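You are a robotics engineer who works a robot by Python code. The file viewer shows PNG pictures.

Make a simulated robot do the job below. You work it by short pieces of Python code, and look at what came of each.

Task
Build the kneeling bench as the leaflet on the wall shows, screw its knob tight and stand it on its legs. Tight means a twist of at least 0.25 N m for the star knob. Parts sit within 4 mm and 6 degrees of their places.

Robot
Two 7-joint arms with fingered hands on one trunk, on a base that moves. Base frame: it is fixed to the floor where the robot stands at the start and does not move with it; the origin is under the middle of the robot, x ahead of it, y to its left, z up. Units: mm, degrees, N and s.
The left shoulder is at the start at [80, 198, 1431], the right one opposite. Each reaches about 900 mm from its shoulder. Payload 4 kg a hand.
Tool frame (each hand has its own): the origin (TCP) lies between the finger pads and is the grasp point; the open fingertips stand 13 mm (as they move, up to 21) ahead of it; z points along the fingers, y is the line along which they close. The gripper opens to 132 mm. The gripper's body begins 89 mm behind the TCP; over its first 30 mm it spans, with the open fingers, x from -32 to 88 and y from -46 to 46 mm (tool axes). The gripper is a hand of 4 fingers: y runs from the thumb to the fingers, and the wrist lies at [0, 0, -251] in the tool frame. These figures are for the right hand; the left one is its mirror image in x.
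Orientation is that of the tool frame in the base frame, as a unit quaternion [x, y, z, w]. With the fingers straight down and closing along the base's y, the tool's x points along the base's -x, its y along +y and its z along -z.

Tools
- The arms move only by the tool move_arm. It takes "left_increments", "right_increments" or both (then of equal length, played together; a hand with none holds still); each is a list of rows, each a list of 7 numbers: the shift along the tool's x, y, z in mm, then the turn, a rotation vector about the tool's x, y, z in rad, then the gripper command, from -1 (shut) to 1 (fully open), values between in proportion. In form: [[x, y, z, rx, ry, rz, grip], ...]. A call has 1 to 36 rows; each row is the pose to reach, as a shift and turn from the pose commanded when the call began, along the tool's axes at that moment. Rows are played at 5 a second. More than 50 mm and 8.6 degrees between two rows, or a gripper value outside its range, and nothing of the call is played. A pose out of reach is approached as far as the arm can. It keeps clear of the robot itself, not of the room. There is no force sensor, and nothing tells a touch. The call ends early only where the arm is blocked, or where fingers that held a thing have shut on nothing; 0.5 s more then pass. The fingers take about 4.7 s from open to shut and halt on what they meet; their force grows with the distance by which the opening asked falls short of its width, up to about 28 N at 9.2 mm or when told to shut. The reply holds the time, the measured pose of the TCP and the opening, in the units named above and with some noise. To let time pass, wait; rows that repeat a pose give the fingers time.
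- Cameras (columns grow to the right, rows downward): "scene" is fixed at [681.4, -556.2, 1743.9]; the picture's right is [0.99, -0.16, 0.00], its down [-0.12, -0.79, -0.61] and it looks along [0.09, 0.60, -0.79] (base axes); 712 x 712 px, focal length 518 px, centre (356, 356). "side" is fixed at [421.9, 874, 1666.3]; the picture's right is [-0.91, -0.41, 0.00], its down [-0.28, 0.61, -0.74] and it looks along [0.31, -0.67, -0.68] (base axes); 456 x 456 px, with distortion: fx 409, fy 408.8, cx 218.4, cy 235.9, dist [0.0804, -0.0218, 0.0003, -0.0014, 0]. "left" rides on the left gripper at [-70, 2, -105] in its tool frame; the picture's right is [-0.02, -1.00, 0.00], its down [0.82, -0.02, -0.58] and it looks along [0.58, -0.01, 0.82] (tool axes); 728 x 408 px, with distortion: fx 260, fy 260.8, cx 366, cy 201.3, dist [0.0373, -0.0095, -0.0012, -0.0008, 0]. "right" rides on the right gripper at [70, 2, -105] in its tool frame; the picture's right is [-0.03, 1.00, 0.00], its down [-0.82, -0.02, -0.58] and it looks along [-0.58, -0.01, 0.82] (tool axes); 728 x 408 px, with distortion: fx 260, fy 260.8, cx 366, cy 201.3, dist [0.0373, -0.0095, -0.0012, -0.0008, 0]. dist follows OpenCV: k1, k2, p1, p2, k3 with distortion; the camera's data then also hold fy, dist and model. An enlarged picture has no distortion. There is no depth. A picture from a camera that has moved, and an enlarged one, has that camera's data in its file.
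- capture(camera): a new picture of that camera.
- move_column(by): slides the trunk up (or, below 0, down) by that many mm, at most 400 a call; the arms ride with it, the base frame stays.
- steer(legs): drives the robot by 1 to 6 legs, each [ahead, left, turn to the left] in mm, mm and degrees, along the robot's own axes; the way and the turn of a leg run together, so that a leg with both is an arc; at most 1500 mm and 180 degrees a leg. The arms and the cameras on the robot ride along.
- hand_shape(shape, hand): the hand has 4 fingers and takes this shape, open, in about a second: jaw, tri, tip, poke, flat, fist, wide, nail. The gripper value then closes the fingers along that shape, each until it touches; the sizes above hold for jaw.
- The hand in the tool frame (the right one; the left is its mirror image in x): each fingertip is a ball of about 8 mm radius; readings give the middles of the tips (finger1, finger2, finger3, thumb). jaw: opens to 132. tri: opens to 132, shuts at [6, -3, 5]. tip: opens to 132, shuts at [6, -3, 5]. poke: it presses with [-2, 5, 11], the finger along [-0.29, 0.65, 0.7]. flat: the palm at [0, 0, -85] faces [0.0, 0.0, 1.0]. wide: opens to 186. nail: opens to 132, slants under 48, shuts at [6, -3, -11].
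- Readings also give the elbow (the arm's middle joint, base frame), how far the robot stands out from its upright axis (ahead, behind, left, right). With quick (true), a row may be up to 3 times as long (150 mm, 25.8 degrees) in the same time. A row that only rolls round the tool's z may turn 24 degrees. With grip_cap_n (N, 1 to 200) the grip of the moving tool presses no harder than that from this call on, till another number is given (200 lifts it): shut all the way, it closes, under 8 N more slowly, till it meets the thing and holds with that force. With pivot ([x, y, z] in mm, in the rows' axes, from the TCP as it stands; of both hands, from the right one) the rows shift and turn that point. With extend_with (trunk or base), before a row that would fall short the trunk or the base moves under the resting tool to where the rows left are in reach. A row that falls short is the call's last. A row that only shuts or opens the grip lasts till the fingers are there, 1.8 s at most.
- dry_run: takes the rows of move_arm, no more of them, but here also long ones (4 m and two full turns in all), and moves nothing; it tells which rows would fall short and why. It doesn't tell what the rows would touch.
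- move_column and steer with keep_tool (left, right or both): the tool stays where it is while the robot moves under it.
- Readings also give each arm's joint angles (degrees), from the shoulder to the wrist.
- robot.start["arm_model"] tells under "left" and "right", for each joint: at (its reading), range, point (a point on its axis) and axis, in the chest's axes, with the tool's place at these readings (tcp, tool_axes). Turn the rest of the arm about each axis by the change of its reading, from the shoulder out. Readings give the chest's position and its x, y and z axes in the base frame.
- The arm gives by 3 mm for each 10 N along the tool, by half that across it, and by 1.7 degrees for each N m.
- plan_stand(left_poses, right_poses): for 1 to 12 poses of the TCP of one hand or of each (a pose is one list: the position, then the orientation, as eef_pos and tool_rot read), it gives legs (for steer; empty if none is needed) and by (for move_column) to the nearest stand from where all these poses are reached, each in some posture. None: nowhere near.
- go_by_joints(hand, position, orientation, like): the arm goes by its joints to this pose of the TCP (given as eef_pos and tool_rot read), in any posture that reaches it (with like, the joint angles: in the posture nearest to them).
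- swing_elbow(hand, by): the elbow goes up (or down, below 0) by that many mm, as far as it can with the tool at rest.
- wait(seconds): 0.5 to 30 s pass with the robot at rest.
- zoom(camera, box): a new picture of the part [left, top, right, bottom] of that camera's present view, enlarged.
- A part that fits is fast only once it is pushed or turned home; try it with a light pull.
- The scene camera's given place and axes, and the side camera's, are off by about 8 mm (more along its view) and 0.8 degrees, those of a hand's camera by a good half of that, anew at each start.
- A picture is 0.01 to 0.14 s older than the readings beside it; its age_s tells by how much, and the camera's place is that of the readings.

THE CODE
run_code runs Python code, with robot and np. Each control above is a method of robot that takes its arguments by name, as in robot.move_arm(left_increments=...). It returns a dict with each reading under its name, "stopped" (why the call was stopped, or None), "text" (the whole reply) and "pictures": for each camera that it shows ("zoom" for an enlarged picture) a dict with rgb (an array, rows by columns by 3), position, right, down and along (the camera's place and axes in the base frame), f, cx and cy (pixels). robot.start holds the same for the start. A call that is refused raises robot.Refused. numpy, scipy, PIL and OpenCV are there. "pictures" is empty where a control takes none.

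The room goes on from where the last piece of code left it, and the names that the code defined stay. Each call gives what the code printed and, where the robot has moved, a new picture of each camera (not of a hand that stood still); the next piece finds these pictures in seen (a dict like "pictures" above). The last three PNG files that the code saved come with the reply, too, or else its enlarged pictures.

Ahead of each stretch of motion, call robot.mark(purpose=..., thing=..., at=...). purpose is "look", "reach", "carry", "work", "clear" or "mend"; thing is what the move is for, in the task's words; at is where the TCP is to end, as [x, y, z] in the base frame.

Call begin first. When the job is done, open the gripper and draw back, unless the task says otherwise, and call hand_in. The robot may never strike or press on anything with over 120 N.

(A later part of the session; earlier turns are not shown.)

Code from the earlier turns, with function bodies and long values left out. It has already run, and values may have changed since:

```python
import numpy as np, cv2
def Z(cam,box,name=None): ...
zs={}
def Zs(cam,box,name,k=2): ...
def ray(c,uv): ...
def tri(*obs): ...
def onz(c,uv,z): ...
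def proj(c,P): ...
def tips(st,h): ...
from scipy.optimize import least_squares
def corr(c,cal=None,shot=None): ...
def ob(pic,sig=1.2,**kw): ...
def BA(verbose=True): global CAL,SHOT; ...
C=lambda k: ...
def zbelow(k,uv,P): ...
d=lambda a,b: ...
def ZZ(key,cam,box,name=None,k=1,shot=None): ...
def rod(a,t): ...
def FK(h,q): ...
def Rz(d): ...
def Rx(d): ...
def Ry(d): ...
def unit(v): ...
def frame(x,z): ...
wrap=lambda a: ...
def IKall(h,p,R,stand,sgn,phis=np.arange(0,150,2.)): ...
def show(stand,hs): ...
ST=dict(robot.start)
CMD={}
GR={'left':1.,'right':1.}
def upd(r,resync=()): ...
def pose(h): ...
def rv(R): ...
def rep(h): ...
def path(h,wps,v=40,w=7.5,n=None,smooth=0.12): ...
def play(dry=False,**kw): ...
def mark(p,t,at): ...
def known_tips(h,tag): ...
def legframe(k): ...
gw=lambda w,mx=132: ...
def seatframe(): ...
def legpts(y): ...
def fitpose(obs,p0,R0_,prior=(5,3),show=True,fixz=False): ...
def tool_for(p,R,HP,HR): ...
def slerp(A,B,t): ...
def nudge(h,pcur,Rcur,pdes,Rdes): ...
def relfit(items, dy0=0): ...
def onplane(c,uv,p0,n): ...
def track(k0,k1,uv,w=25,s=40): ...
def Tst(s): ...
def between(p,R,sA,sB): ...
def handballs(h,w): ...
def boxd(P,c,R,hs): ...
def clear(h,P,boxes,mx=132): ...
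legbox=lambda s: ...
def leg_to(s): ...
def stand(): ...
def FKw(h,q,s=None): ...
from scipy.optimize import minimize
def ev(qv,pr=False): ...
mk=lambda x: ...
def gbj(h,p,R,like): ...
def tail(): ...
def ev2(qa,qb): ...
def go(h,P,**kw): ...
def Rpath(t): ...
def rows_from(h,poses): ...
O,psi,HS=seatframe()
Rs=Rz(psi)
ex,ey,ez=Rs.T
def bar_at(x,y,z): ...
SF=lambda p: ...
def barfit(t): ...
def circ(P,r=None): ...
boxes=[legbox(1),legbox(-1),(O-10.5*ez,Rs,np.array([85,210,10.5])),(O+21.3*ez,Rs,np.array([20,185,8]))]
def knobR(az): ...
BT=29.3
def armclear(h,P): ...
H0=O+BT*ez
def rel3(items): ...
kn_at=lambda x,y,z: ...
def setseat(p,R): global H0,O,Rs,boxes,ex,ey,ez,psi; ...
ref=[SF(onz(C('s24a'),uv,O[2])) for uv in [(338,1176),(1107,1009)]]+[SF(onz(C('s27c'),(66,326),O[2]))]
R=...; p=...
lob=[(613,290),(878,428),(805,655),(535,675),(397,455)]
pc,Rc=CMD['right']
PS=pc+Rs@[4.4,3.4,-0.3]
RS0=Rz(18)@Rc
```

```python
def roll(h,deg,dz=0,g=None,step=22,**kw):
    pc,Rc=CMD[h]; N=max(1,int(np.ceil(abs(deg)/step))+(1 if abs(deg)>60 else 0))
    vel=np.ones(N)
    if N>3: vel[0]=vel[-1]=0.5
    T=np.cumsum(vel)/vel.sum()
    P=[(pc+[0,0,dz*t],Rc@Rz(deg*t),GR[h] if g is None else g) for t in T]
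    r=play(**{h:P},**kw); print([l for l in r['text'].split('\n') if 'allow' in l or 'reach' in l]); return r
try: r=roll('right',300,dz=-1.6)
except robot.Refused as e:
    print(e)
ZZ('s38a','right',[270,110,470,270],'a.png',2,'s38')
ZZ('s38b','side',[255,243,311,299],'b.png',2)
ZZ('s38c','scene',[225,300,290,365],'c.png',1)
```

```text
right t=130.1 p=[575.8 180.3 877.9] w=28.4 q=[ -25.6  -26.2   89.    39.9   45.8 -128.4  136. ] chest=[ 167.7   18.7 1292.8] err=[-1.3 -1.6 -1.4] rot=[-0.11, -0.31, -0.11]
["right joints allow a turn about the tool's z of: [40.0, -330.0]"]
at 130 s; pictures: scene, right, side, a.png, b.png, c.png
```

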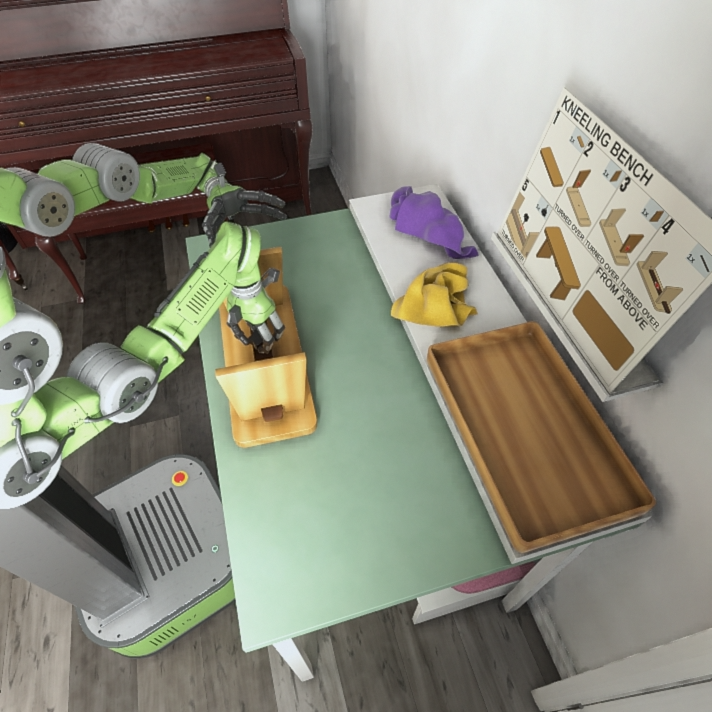

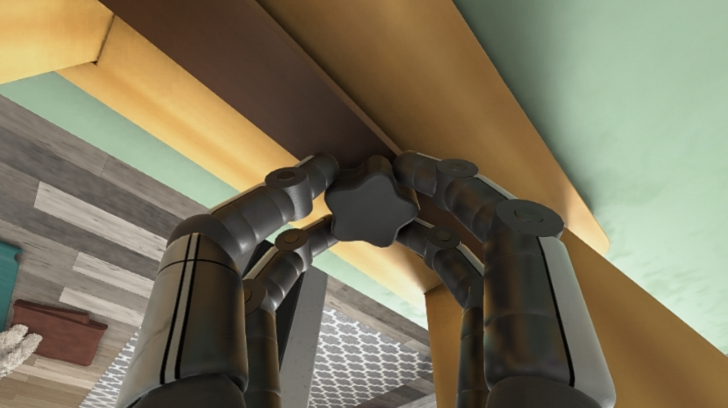

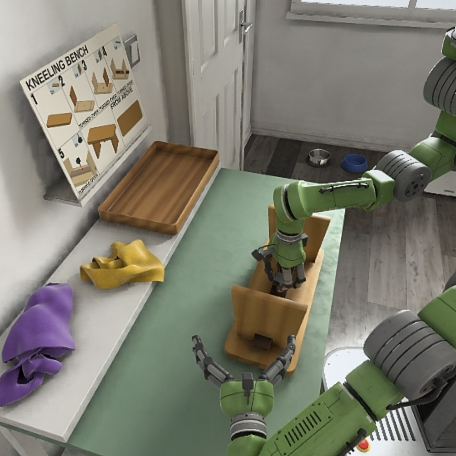

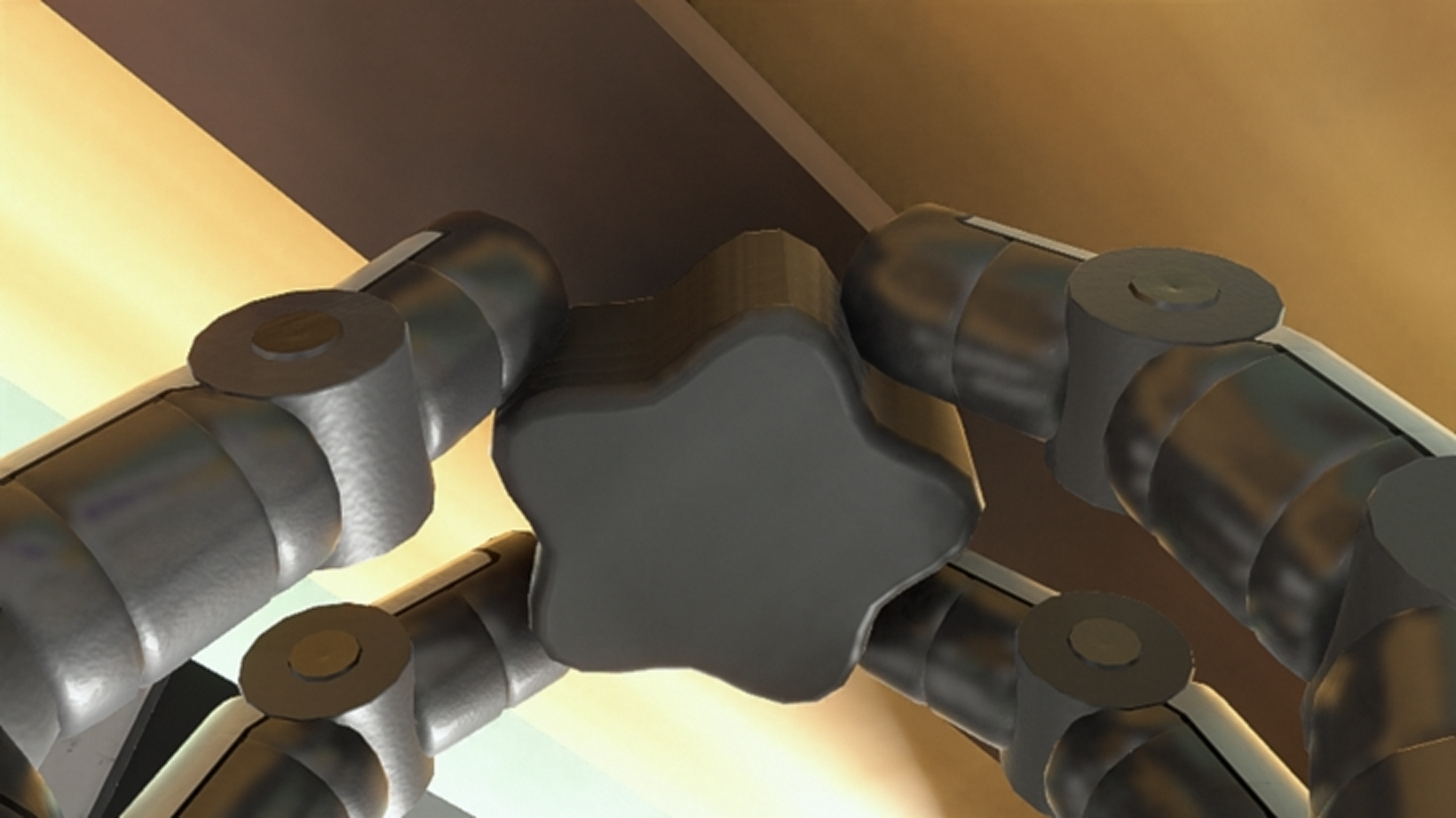

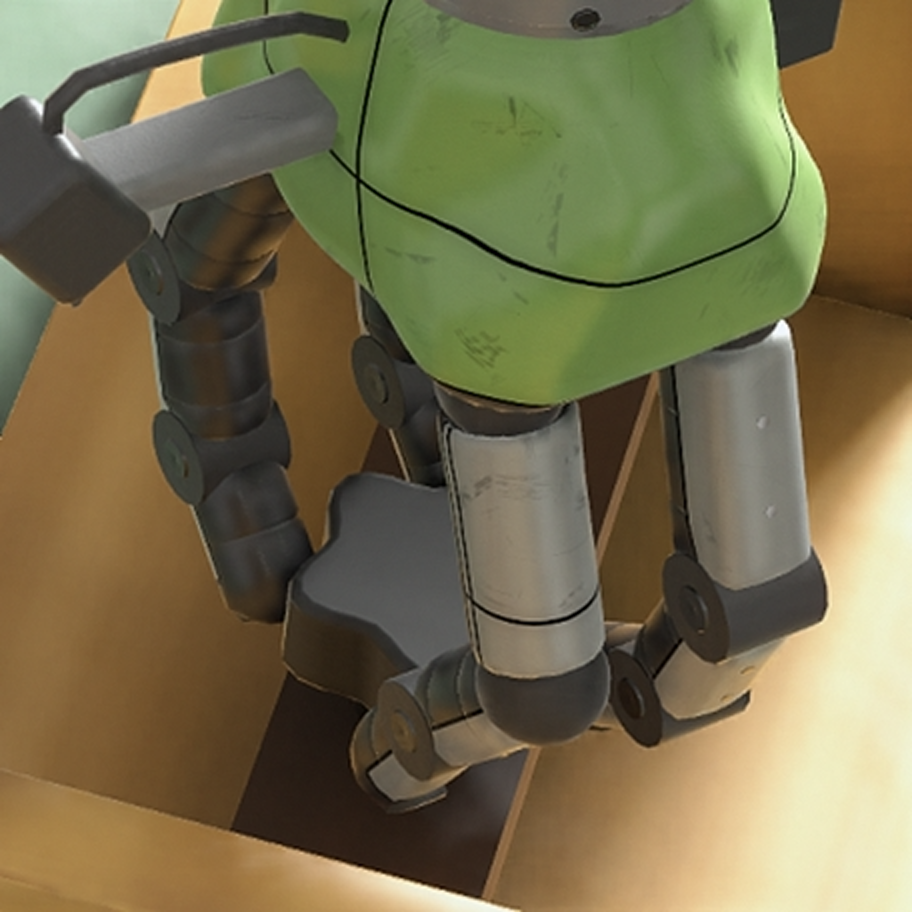

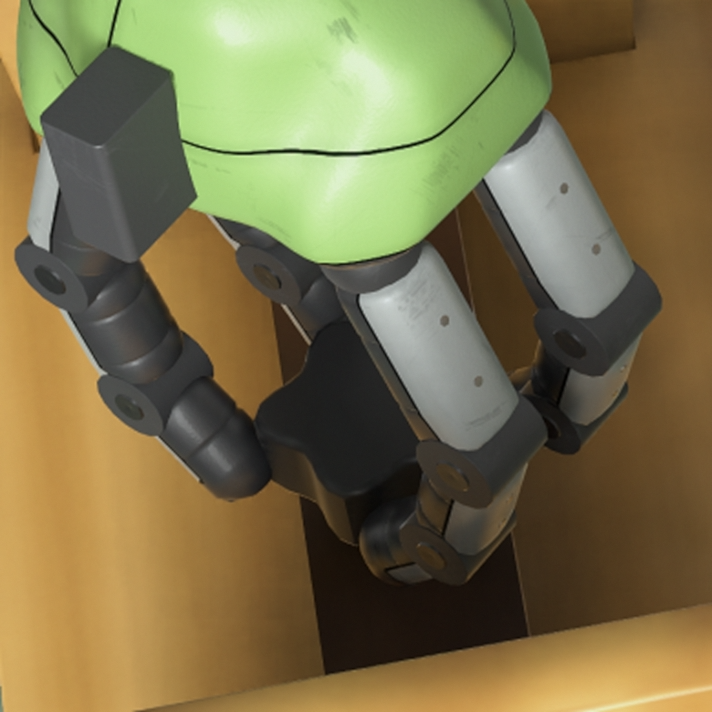

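```python
def regrip(tag,back=300,cap=12):
    pc,Rc=CMD['right']
    r=play(right=[(pc,Rc,gw(52,186))])
    assert ST['right_gripper_width']>46
    r=roll('right',-back,step=23.5)
    ZZ(tag+'o','right',[270,110,470,270],'a.png',2,tag+'o')
    ZZ(tag+'b','side',[255,243,311,299],'b.png',2)
    ZZ(tag+'c','scene',[225,300,290,365],'c.png',1)
    pc,Rc=CMD['right']
    r=play(right=[(pc,Rc,gw(12,186))],grip_cap_n=cap); print(ST['right_fingertips'])
    ZZ(tag+'a','right',[270,110,470,270],None,2,tag+'a')
regrip('s39')
```

```text
right t=131.5 p=[578.7 180.9 878.7] w=52.4 q=[ -25.6  -26.1   89.1   39.7   45.9 -128.5  136. ] chest=[ 169.3   18.9 1292.8] err=[ 1.6 -1.  -0.6] rot=[-0.11, -0.31, -0.11]
right t=134.7 p=[579.  180.7 878.5] w=52.4 q=[ -25.4  -12.7   56.4   70.6   63.2 -151.7 -147.1] chest=[ 168.7   18.7 1297.5] err=[ 1.9 -1.2 -0.8] rot=[0.0, 0.0, 0.04]
["right joints allow a turn about the tool's z of: [340.0, -30.0]"]
right t=136.0 p=[577.9 180.2 876.8] w=29.1 q=[ -25.5  -12.7   56.3   70.8   63.1 -151.5 -147. ] chest=[ 168.6   18.9 1297.5] err=[ 0.8 -1.7 -2.5] rot=[0.1, -0.12, -0.08]
[[18.3, 19.6, 3.4], [-18.4, 18.8, 4.4], [-19.0, -18.6, 3.2], [19.3, -21.0, 4.2]]
at 136 s; pictures: scene, right, side, a.png, b.png, c.png
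```

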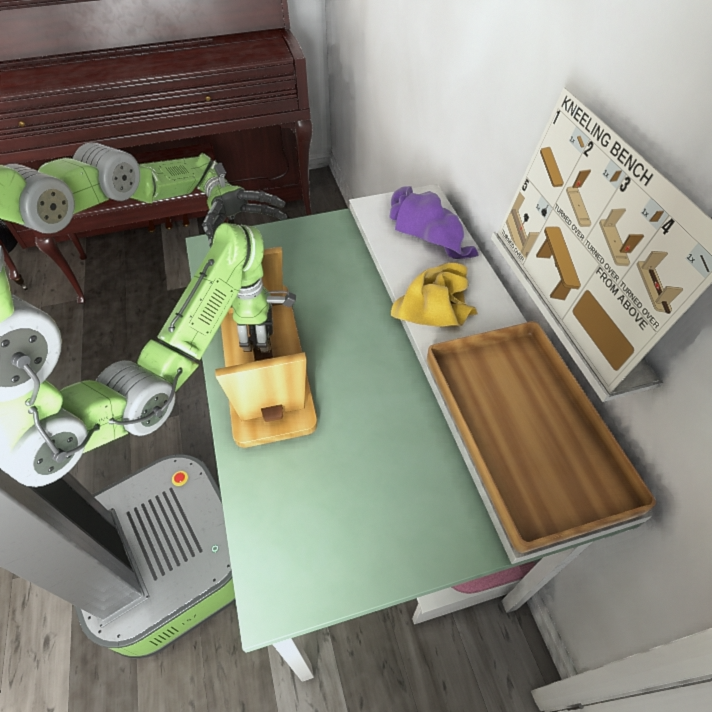

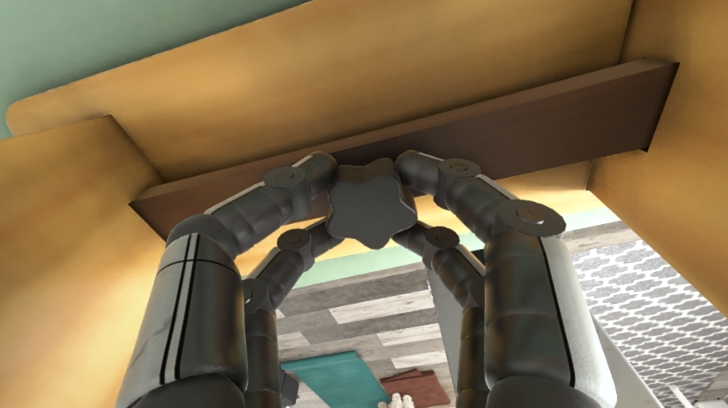

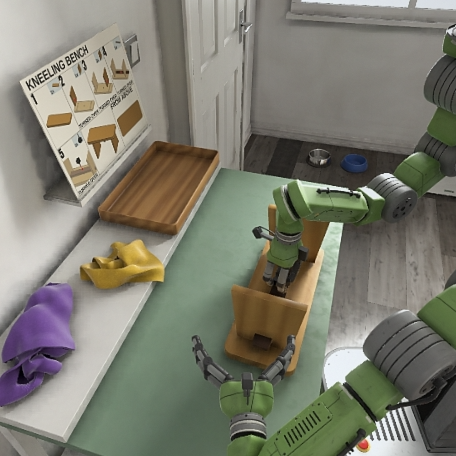

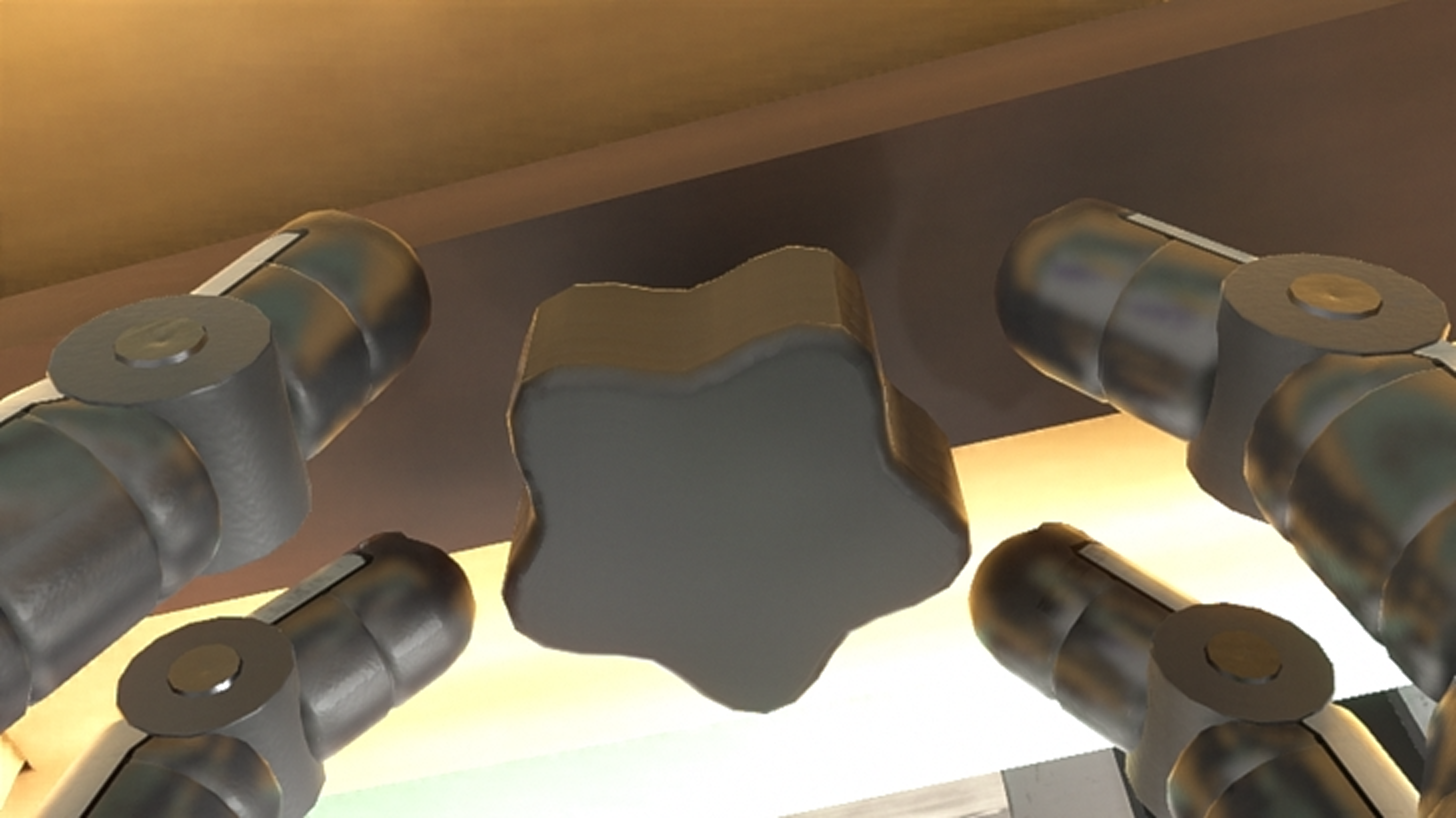

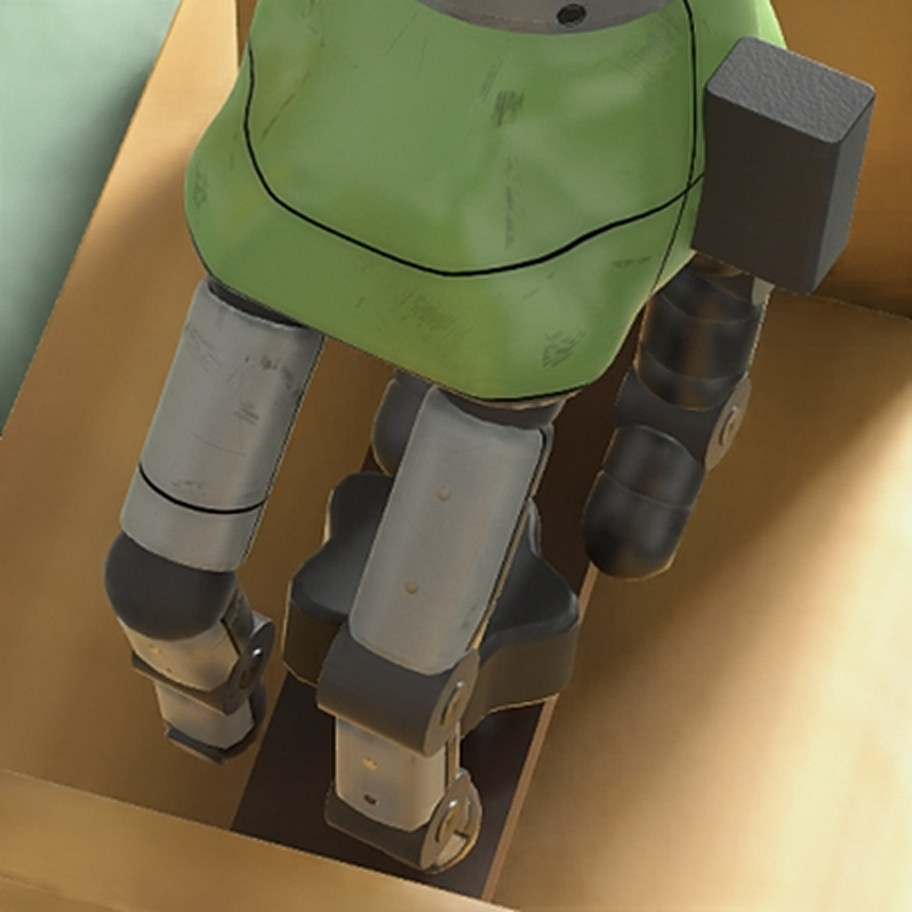

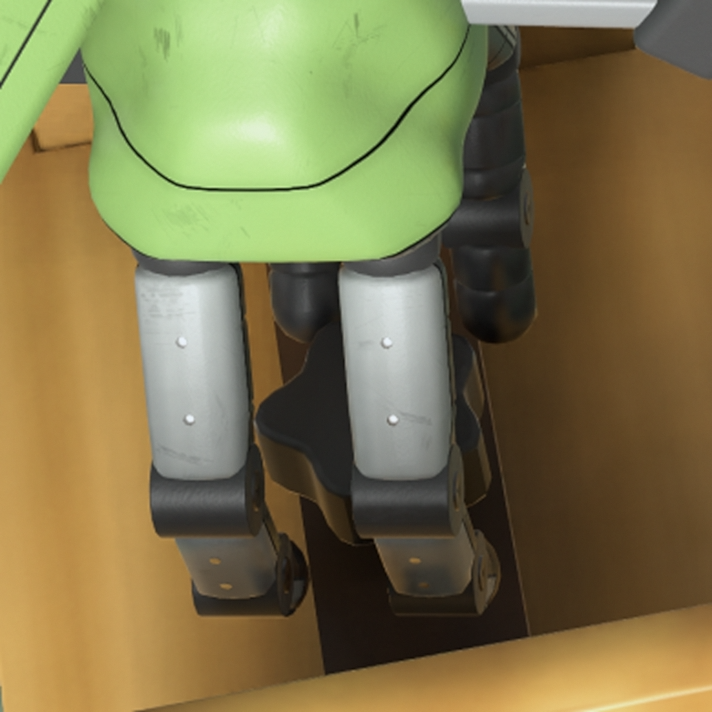

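```python
KD={'s34':[('s34b',0,[(480,474),(512,497),(522,535),(572,570)]),('s34b',1,[(568,668),(550,683),(500,705),(470,743),(445,751),(415,745)]),
('s34c',0,[(385,326),(430,314),(460,328),(465,372),(490,402)]),('s34c',1,[(497,472),(480,485),(430,504),(400,532),(378,537),(355,528)])],
's39':[('s39b',0,[(333,488),(360,473),(326,540),(298,568),(533,503),(540,552),(574,585)]),('s39b',1,[(285,668),(300,682),(568,685),(545,697),(500,708),(470,732)]),
('s39c',0,[(256,410),(272,392),(304,368),(311,345),(330,325),(470,340)]),('s39c',1,[(268,478),(282,488),(315,502),(334,530),(355,545),(485,503),(470,512)])],
's33':[('s33b',0,[(350,488),(378,477),(440,483),(505,465),(540,485),(556,525),(605,563)]),('s33b',1,[(326,676),(345,695)]),
('s33c',0,[(245,414),(268,392),(274,350),(300,335),(355,342),(412,328),(438,345),(444,390),(464,413)]),('s33c',1,[(472,490),(455,503),(415,515),(385,543),(358,553),(335,546)])],
's31':[('s31b',0,[(345,325),(372,313),(435,319),(505,301),(545,320),(560,362)]),('s31b',1,[(325,515)]),
('s31c',0,[(240,316),(263,292),(270,248),(298,232),(355,240),(412,227),(438,245),(442,290),(464,316)]),('s31c',1,[(472,392),(452,405),(412,417),(382,445),(352,454),(330,447)])]}
def kfit(keys):
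    def f(x):
        r=[]
        for i,k in enumerate(keys):
            cx,cy,cz,th=x[3+4*i:7+4*i]
            for pic,lo,pts in KD[k]:
                c=C(pic)
                for uv in pts:
                    q=onz(c,uv,cz+(-1 if lo else 1)*x[2]); d_=q[:2]-[cx,cy]; r.append(np.hypot(*d_)-x[0]-x[1]*np.cos(5*(np.arctan2(d_[1],d_[0])-np.radians(th))))
        return np.array(r)
    s=least_squares(f,np.concatenate([[20.5,3,8]]+[KI[k] for k in keys])); print(s.x[:3].round(2).tolist(),s.fun.std())
    for i,k in enumerate(keys): v=s.x[3+4*i:7+4*i]; print(k,v.round(2).tolist(),'mid over seat',round(v[2]-O[2],2))
KI={'s34':[578,181,876,-20],'s39':[577,180,875,-32],'s33':[573,178,877,-20],'s31':[578,175,910,-20]}
kfit(['s31','s33','s34','s39'])
```

```text
[20.24, 2.9, 8.08] 0.3166643301060376
s31 [577.61, 175.29, 910.47, -23.27] mid over seat 87.6
s33 [573.22, 178.18, 877.68, -22.93] mid over seat 54.81
s34 [578.08, 181.44, 877.66, -23.63] mid over seat 54.79
s39 [577.59, 179.86, 876.39, -34.97] mid over seat 53.52
at 136 s; pictures: none, as the robot has not moved
```

```python
def knob_in_hand(k,show=False):
    # angle and centre of the head's outline in the tool frame, by edge fit
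    c=C(k); pt,Rt=pose('right'); g=cv2.GaussianBlur(zs[k]['rgb'].astype(np.float32),(0,0),1.5)
    from scipy.ndimage import map_coordinates
    a=np.linspace(0,2*np.pi,180,endpoint=False)
    def score(x):
        v=[]
        for dr in (-0.35,0.35):
            rr=20.3+dr+2.9*np.cos(5*(a-np.radians(x[3]))); X=np.stack([x[0]+rr*np.cos(a),x[1]+rr*np.sin(a),np.where(np.cos(a)>0.25,x[2]+16.2,x[2])],1)
            uv=proj(c,pt+X@Rt.T); v.append(np.stack([map_coordinates(g[...,i],[uv[:,1],uv[:,0]],order=1) for i in range(3)]))
        return -np.minimum(np.linalg.norm(v[0]-v[1],axis=0),25).mean()
    best=min(((score([x,y,z,t]),[x,y,z,t]) for x in (-2,-1,0,1,2) for y in (-1,0,1) for z in (-7.5,-6,-4.5) for t in range(0,72,4)),key=lambda q:q[0])
    x0=np.array(best[1],float)
    s=minimize(score,x0,method='Nelder-Mead',options=dict(initial_simplex=np.vstack([x0,x0+np.diag([.5,.5,.7,2])]),xatol=.01))
    print(k,'knob in hand',s.x.round(2).tolist(),round(-s.fun,1)); return s.x
ka0=knob_in_hand('s39a')
r=roll('right',300,dz=-1.3)
ZZ('s40a','right',[270,110,470,270],'a.png',2,'s40'); ka1=knob_in_hand('s40a')
```

```text
s39a knob in hand [-0.98, 0.09, -7.58, 26.94] 22.4
right t=139.5 p=[576.4 180.4 875.6] w=29.1 q=[ -25.6  -25.7   88.    40.8   46.5 -129.4  136.6] chest=[ 168.5   17.5 1292.5] err=[-0.7 -1.5 -2.4] rot=[-0.2, 0.16, -0.11]
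["right joints allow a turn about the tool's z of: [40.0, -330.0]"]
s40a knob in hand [-0.0, 1.24, -6.95, 26.79] 21.5
at 140 s; pictures: scene, right, side, a.png
```

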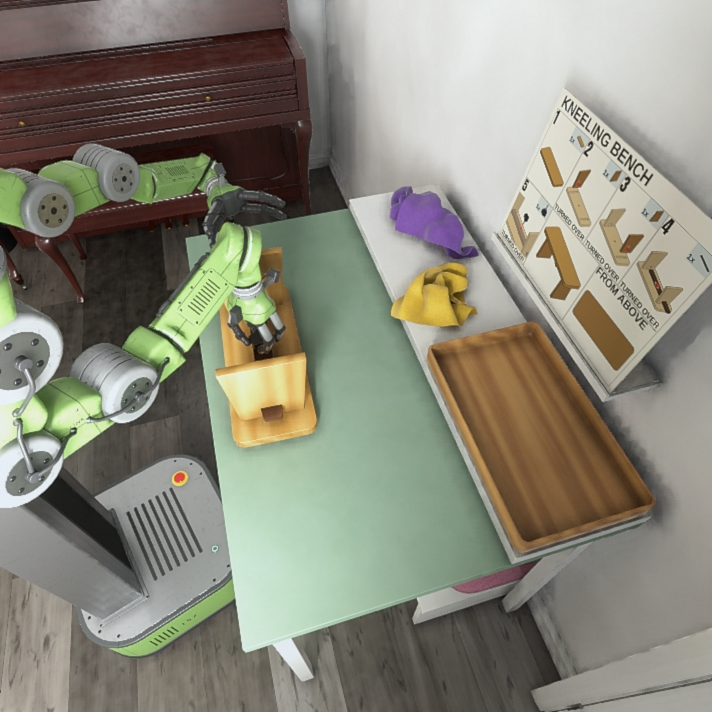

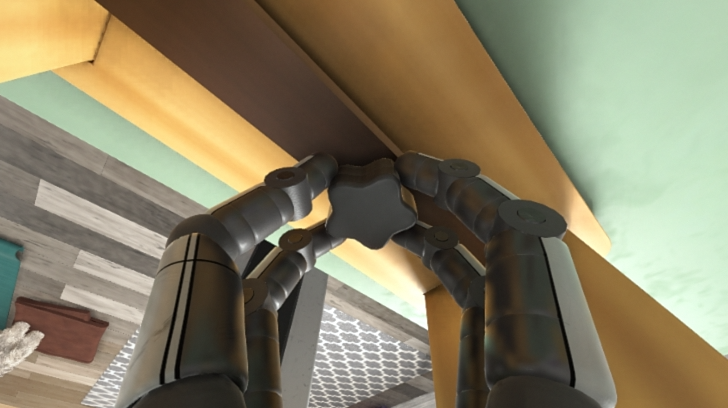

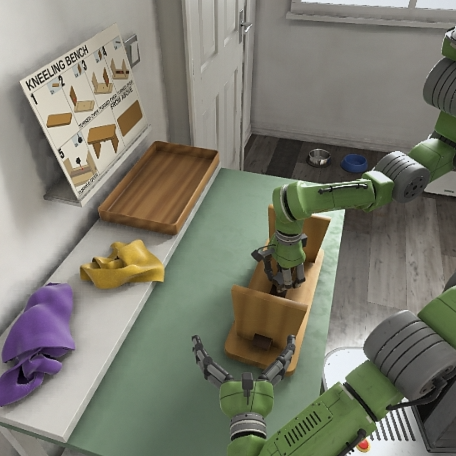

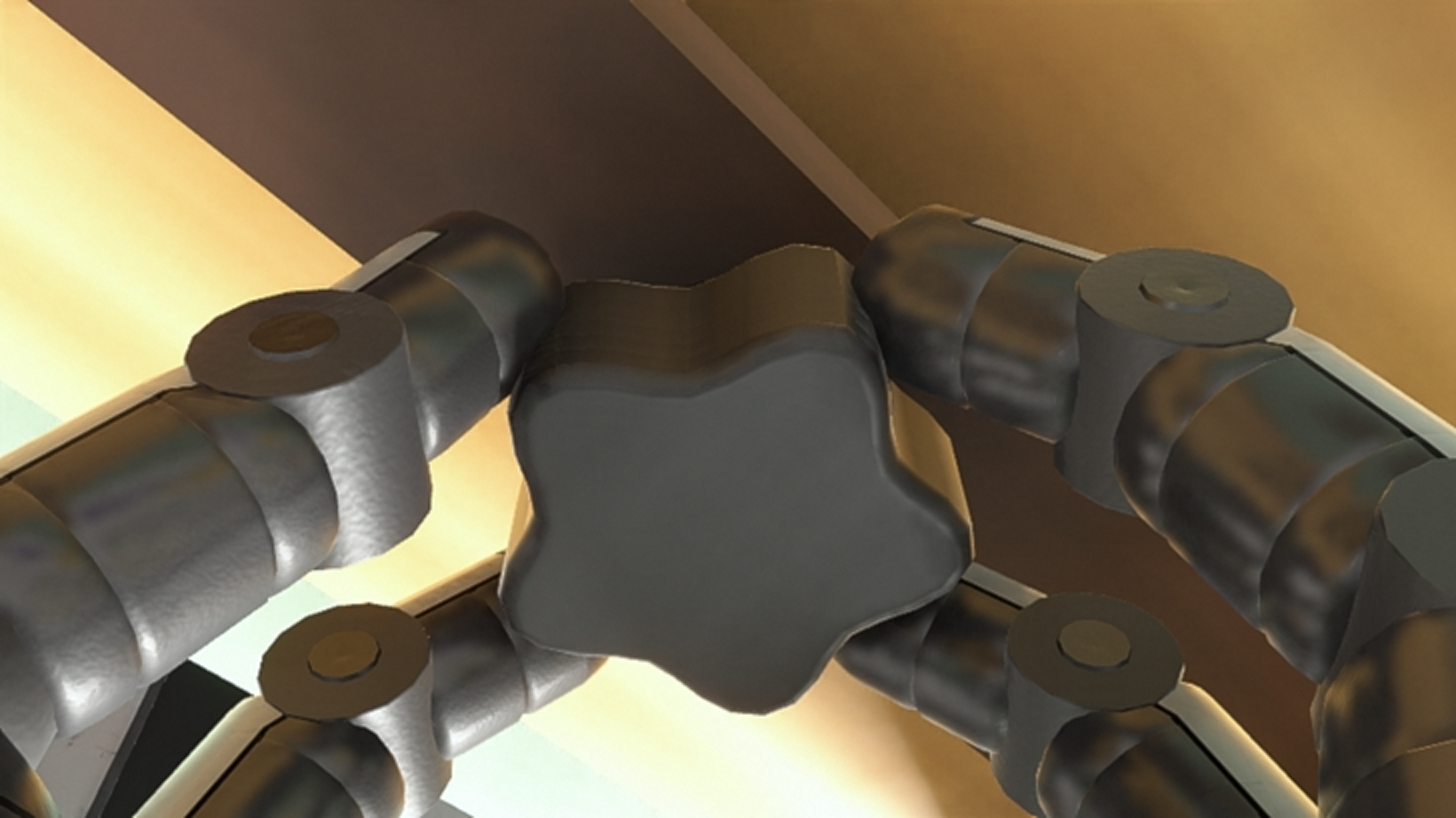

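```python
print(rep('right')); print(rep('left'))
print(ST.keys())
```

```text
right t=139.5 p=[576.4 180.4 875.6] w=29.1 q=[ -25.6  -25.7   88.    40.8   46.5 -129.4  136.6] chest=[ 168.5   17.5 1292.5] err=[-0.7 -1.5 -2.4] rot=[-0.2, 0.16, -0.11]
None
left t=139.5 p=[578.2 444.3 970.7] w=167.0 q=[  29.4   40.3   25.2    0.8  146.4 -158.6   42.3] chest=[ 168.5   17.5 1292.5] err=[-1.3  1.   0.8] rot=[0.03, -0.11, 0.25]
None
dict_keys(['stopped', 'text', 'clock', 'left_eef_pos', 'left_tool_rot', 'left_gripper_width', 'left_shape', 'left_fingertips', 'left_joint angles', 'left_elbow', 'right_eef_pos', 'right_tool_rot', 'right_gripper_width', 'right_shape', 'right_fingertips', 'right_joint angles', 'right_elbow', 'trunk travel left (down, up)', 'robot x, y, heading', 'stands out', 'chest position', 'chest axes', 'pictures', 'arm_model', "left joints allow a turn about the tool's z of", "right joints allow a turn about the tool's z of", 'stopped in row 7 (right hand)', 'right hand out of reach, approached as far as the arm can'])
at 140 s; pictures: none, as the robot has not moved
```

```python
mark('work','star knob',CMD['right'][0])
regrip('s41')
a0=knob_in_hand('s41a')
r=roll('right',300,dz=-1.25)
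ZZ('s42a','right',[270,110,470,270],'a.png',2,'s42a'); a1=knob_in_hand('s42a')
ZZ('s42b','side',[255,243,311,299],'b.png',2)
ZZ('s42c','scene',[225,300,290,365],'c.png',1)
```

```text
right t=141.0 p=[578.  180.6 877.9] w=51.7 q=[ -25.7  -25.7   88.    40.9   46.2 -129.4  136.5] chest=[ 168.6   17.4 1292.5] err=[ 0.9 -1.3 -0.1] rot=[-0.16, -0.2, -0.0]
right t=144.3 p=[578.3 180.8 877.9] w=51.4 q=[ -25.6   -6.3   43.2   80.8   72.4 -162.3 -137.4] chest=[ 168.3   18.7 1298.5] err=[ 1.2 -1.1 -0.1] rot=[-0.25, -0.21, -0.08]
["right joints allow a turn about the tool's z of: [340.0, -30.0]"]
right t=146.1 p=[576.1 179.7 874.6] w=27.0 q=[ -25.7   -6.4   43.3   80.8   72.4 -162.3 -137.2] chest=[ 168.3   18.6 1298.4] err=[-1.  -2.2 -3.4] rot=[-0.24, -0.1, -0.19]
[[18.2, 20.4, 4.9], [-17.7, 17.9, 3.7], [-18.0, -18.2, 3.9], [19.1, -21.9, 5.1]]
s41a knob in hand [0.55, -0.6, -8.98, 39.47] 22.6
right t=149.5 p=[577.8 181.2 874.5] w=26.0 q=[ -25.3  -25.4   86.3   42.    46.4 -128.9  136.3] chest=[ 169.6   19.4 1296.5] err=[ 0.7 -0.7 -2.2] rot=[0.05, 0.15, -0.11]
["right joints allow a turn about the tool's z of: [40.0, -330.0]"]
s42a knob in hand [-0.69, 1.4, -7.36, 38.61] 22.3
at 150 s; pictures: scene, right, left, side, a.png, b.png, c.png
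```

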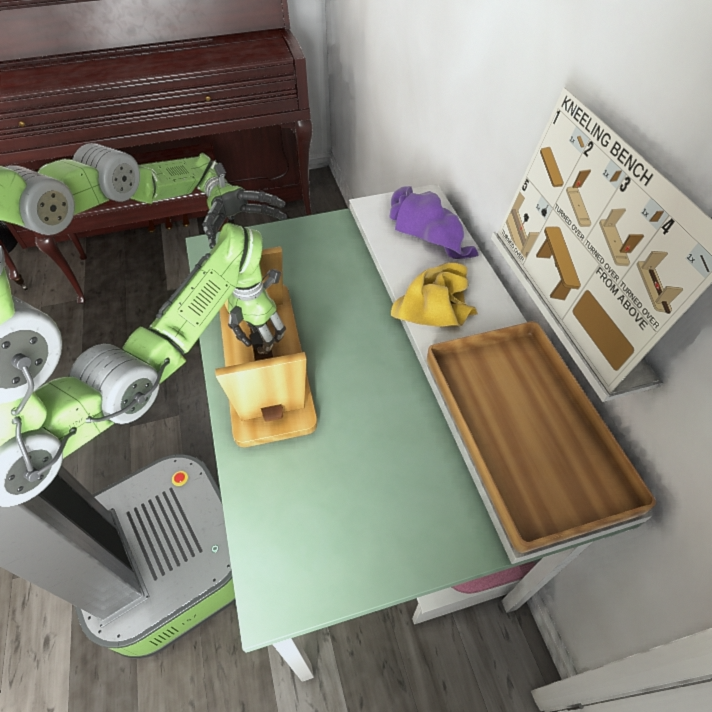

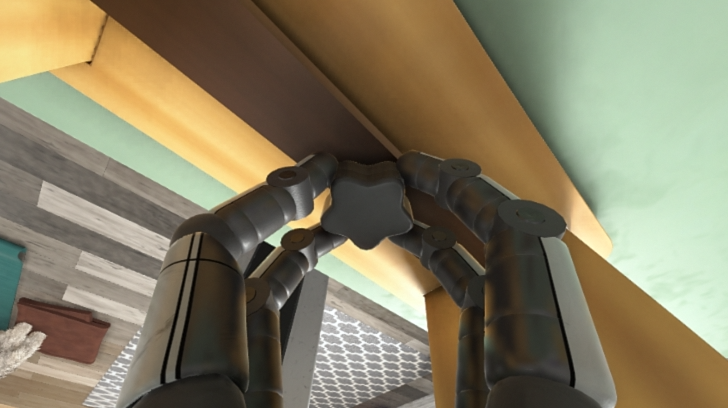

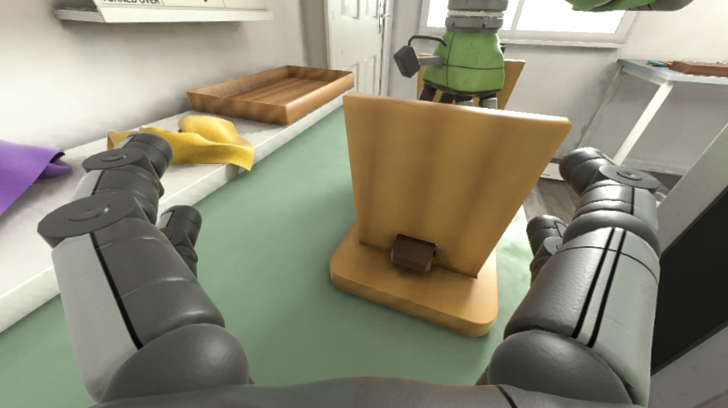

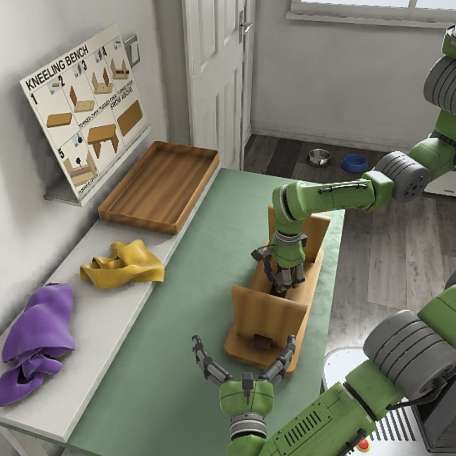

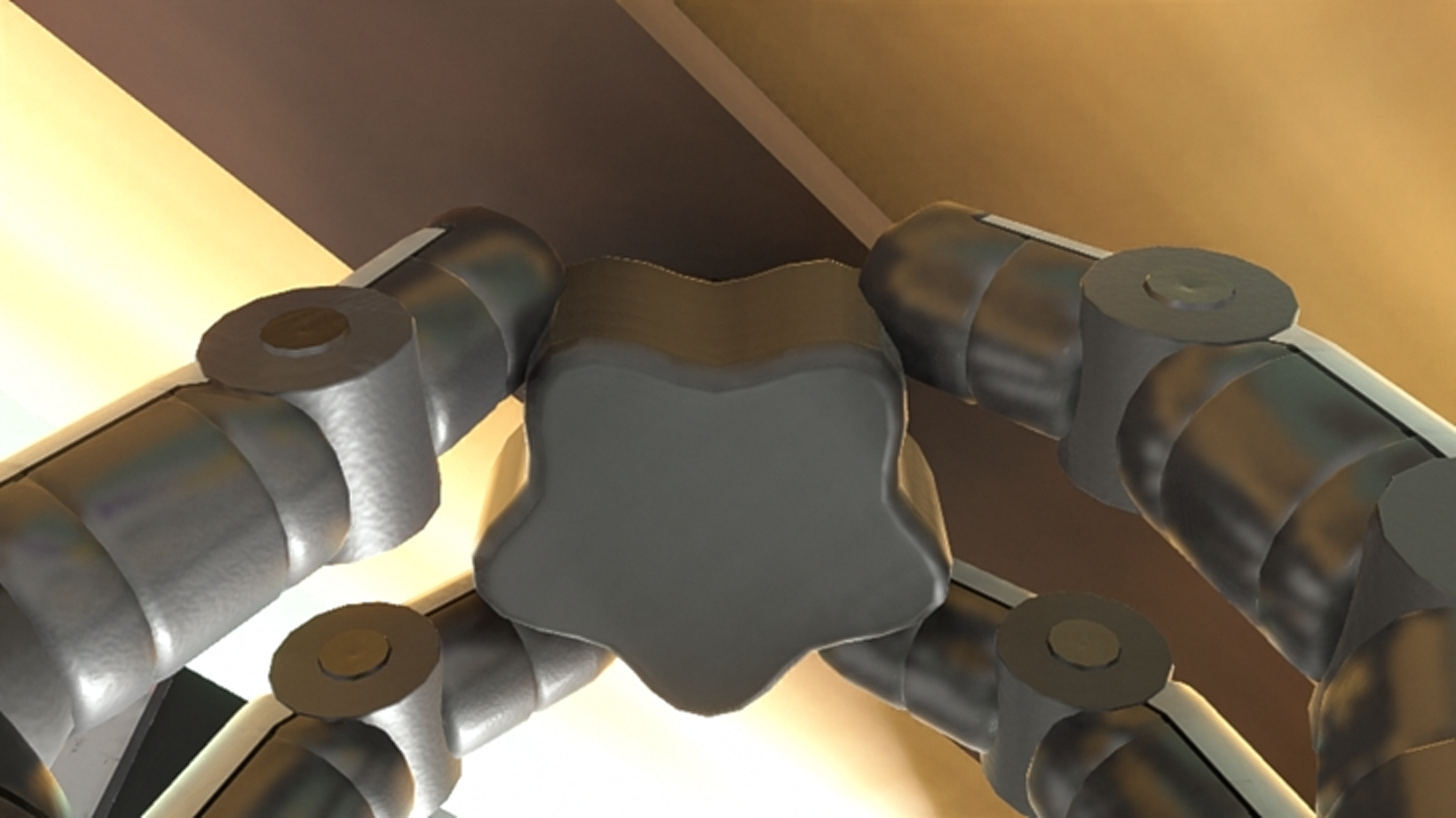

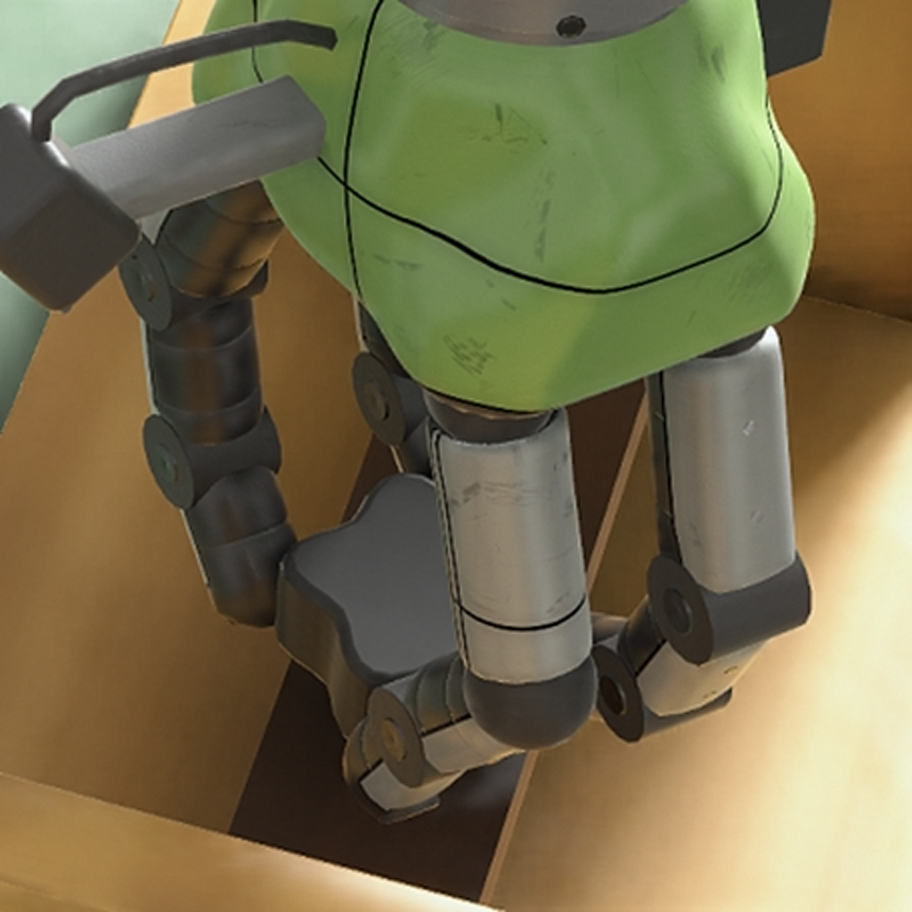

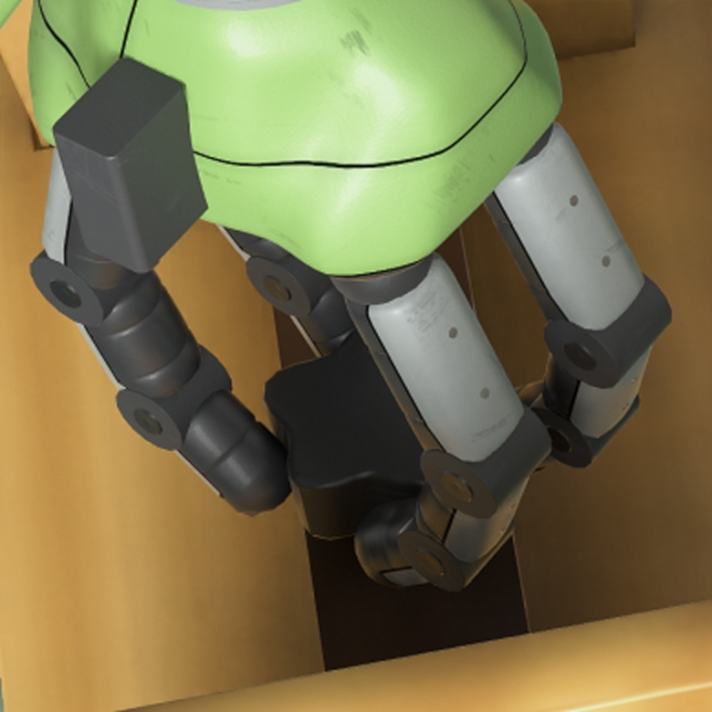

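```python
regrip('s43')
a0=knob_in_hand('s43a')
r=roll('right',140,dz=-0.6)
ZZ('s44a','right',[270,110,470,270],'a.png',2,'s44a'); a1=knob_in_hand('s44a')
ZZ('s44b','side',[255,243,311,299],'b.png',2)
ZZ('s44c','scene',[212,335,330,453],'c.png',2)
```

```text
right t=151.7 p=[578.1 179.9 876.1] w=52.0 q=[ -25.3  -25.5   86.3   42.2   46.4 -129.   136. ] chest=[ 169.6   19.7 1296.5] err=[ 1.  -2.  -0.6] rot=[0.15, -0.05, 0.1]
right t=154.9 p=[578.2 180.  875.8] w=52.0 q=[ -25.6  -10.4   51.3   73.9   64.7 -153.7 -145.3] chest=[ 169.8   18.5 1299.5] err=[ 1.1 -1.9 -0.9] rot=[-0.47, -0.08, 0.15]
["right joints allow a turn about the tool's z of: [340.0, -30.0]"]
right t=156.5 p=[578.1 179.5 875.4] w=23.5 q=[ -25.6  -10.4   51.2   74.1   64.5 -153.5 -145.2] chest=[ 169.8   18.2 1299.5] err=[ 1.  -2.4 -1.3] rot=[-0.35, -0.09, -0.08]
[[17.5, 20.7, 5.1], [-17.7, 20.8, 5.3], [-18.3, -19.8, 5.3], [19.0, -18.9, 5.5]]
s43a knob in hand [-1.24, -1.9, -5.99, 50.45] 22.1
right t=158.4 p=[577.6 181.6 874.5] w=23.5 q=[ -25.5  -22.6   78.6   49.2   49.  -133.   -20.9] chest=[ 168.3   18.7 1300.1] err=[ 0.5 -0.3 -1.6] rot=[-0.11, -0.03, -0.18]
["right joints allow a turn about the tool's z of: [200.0, -170.0]"]
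s44a knob in hand [-0.82, 0.04, -5.78, 50.35] 21.6
at 158 s; pictures: scene, right, left, side, a.png, b.png, c.png
```

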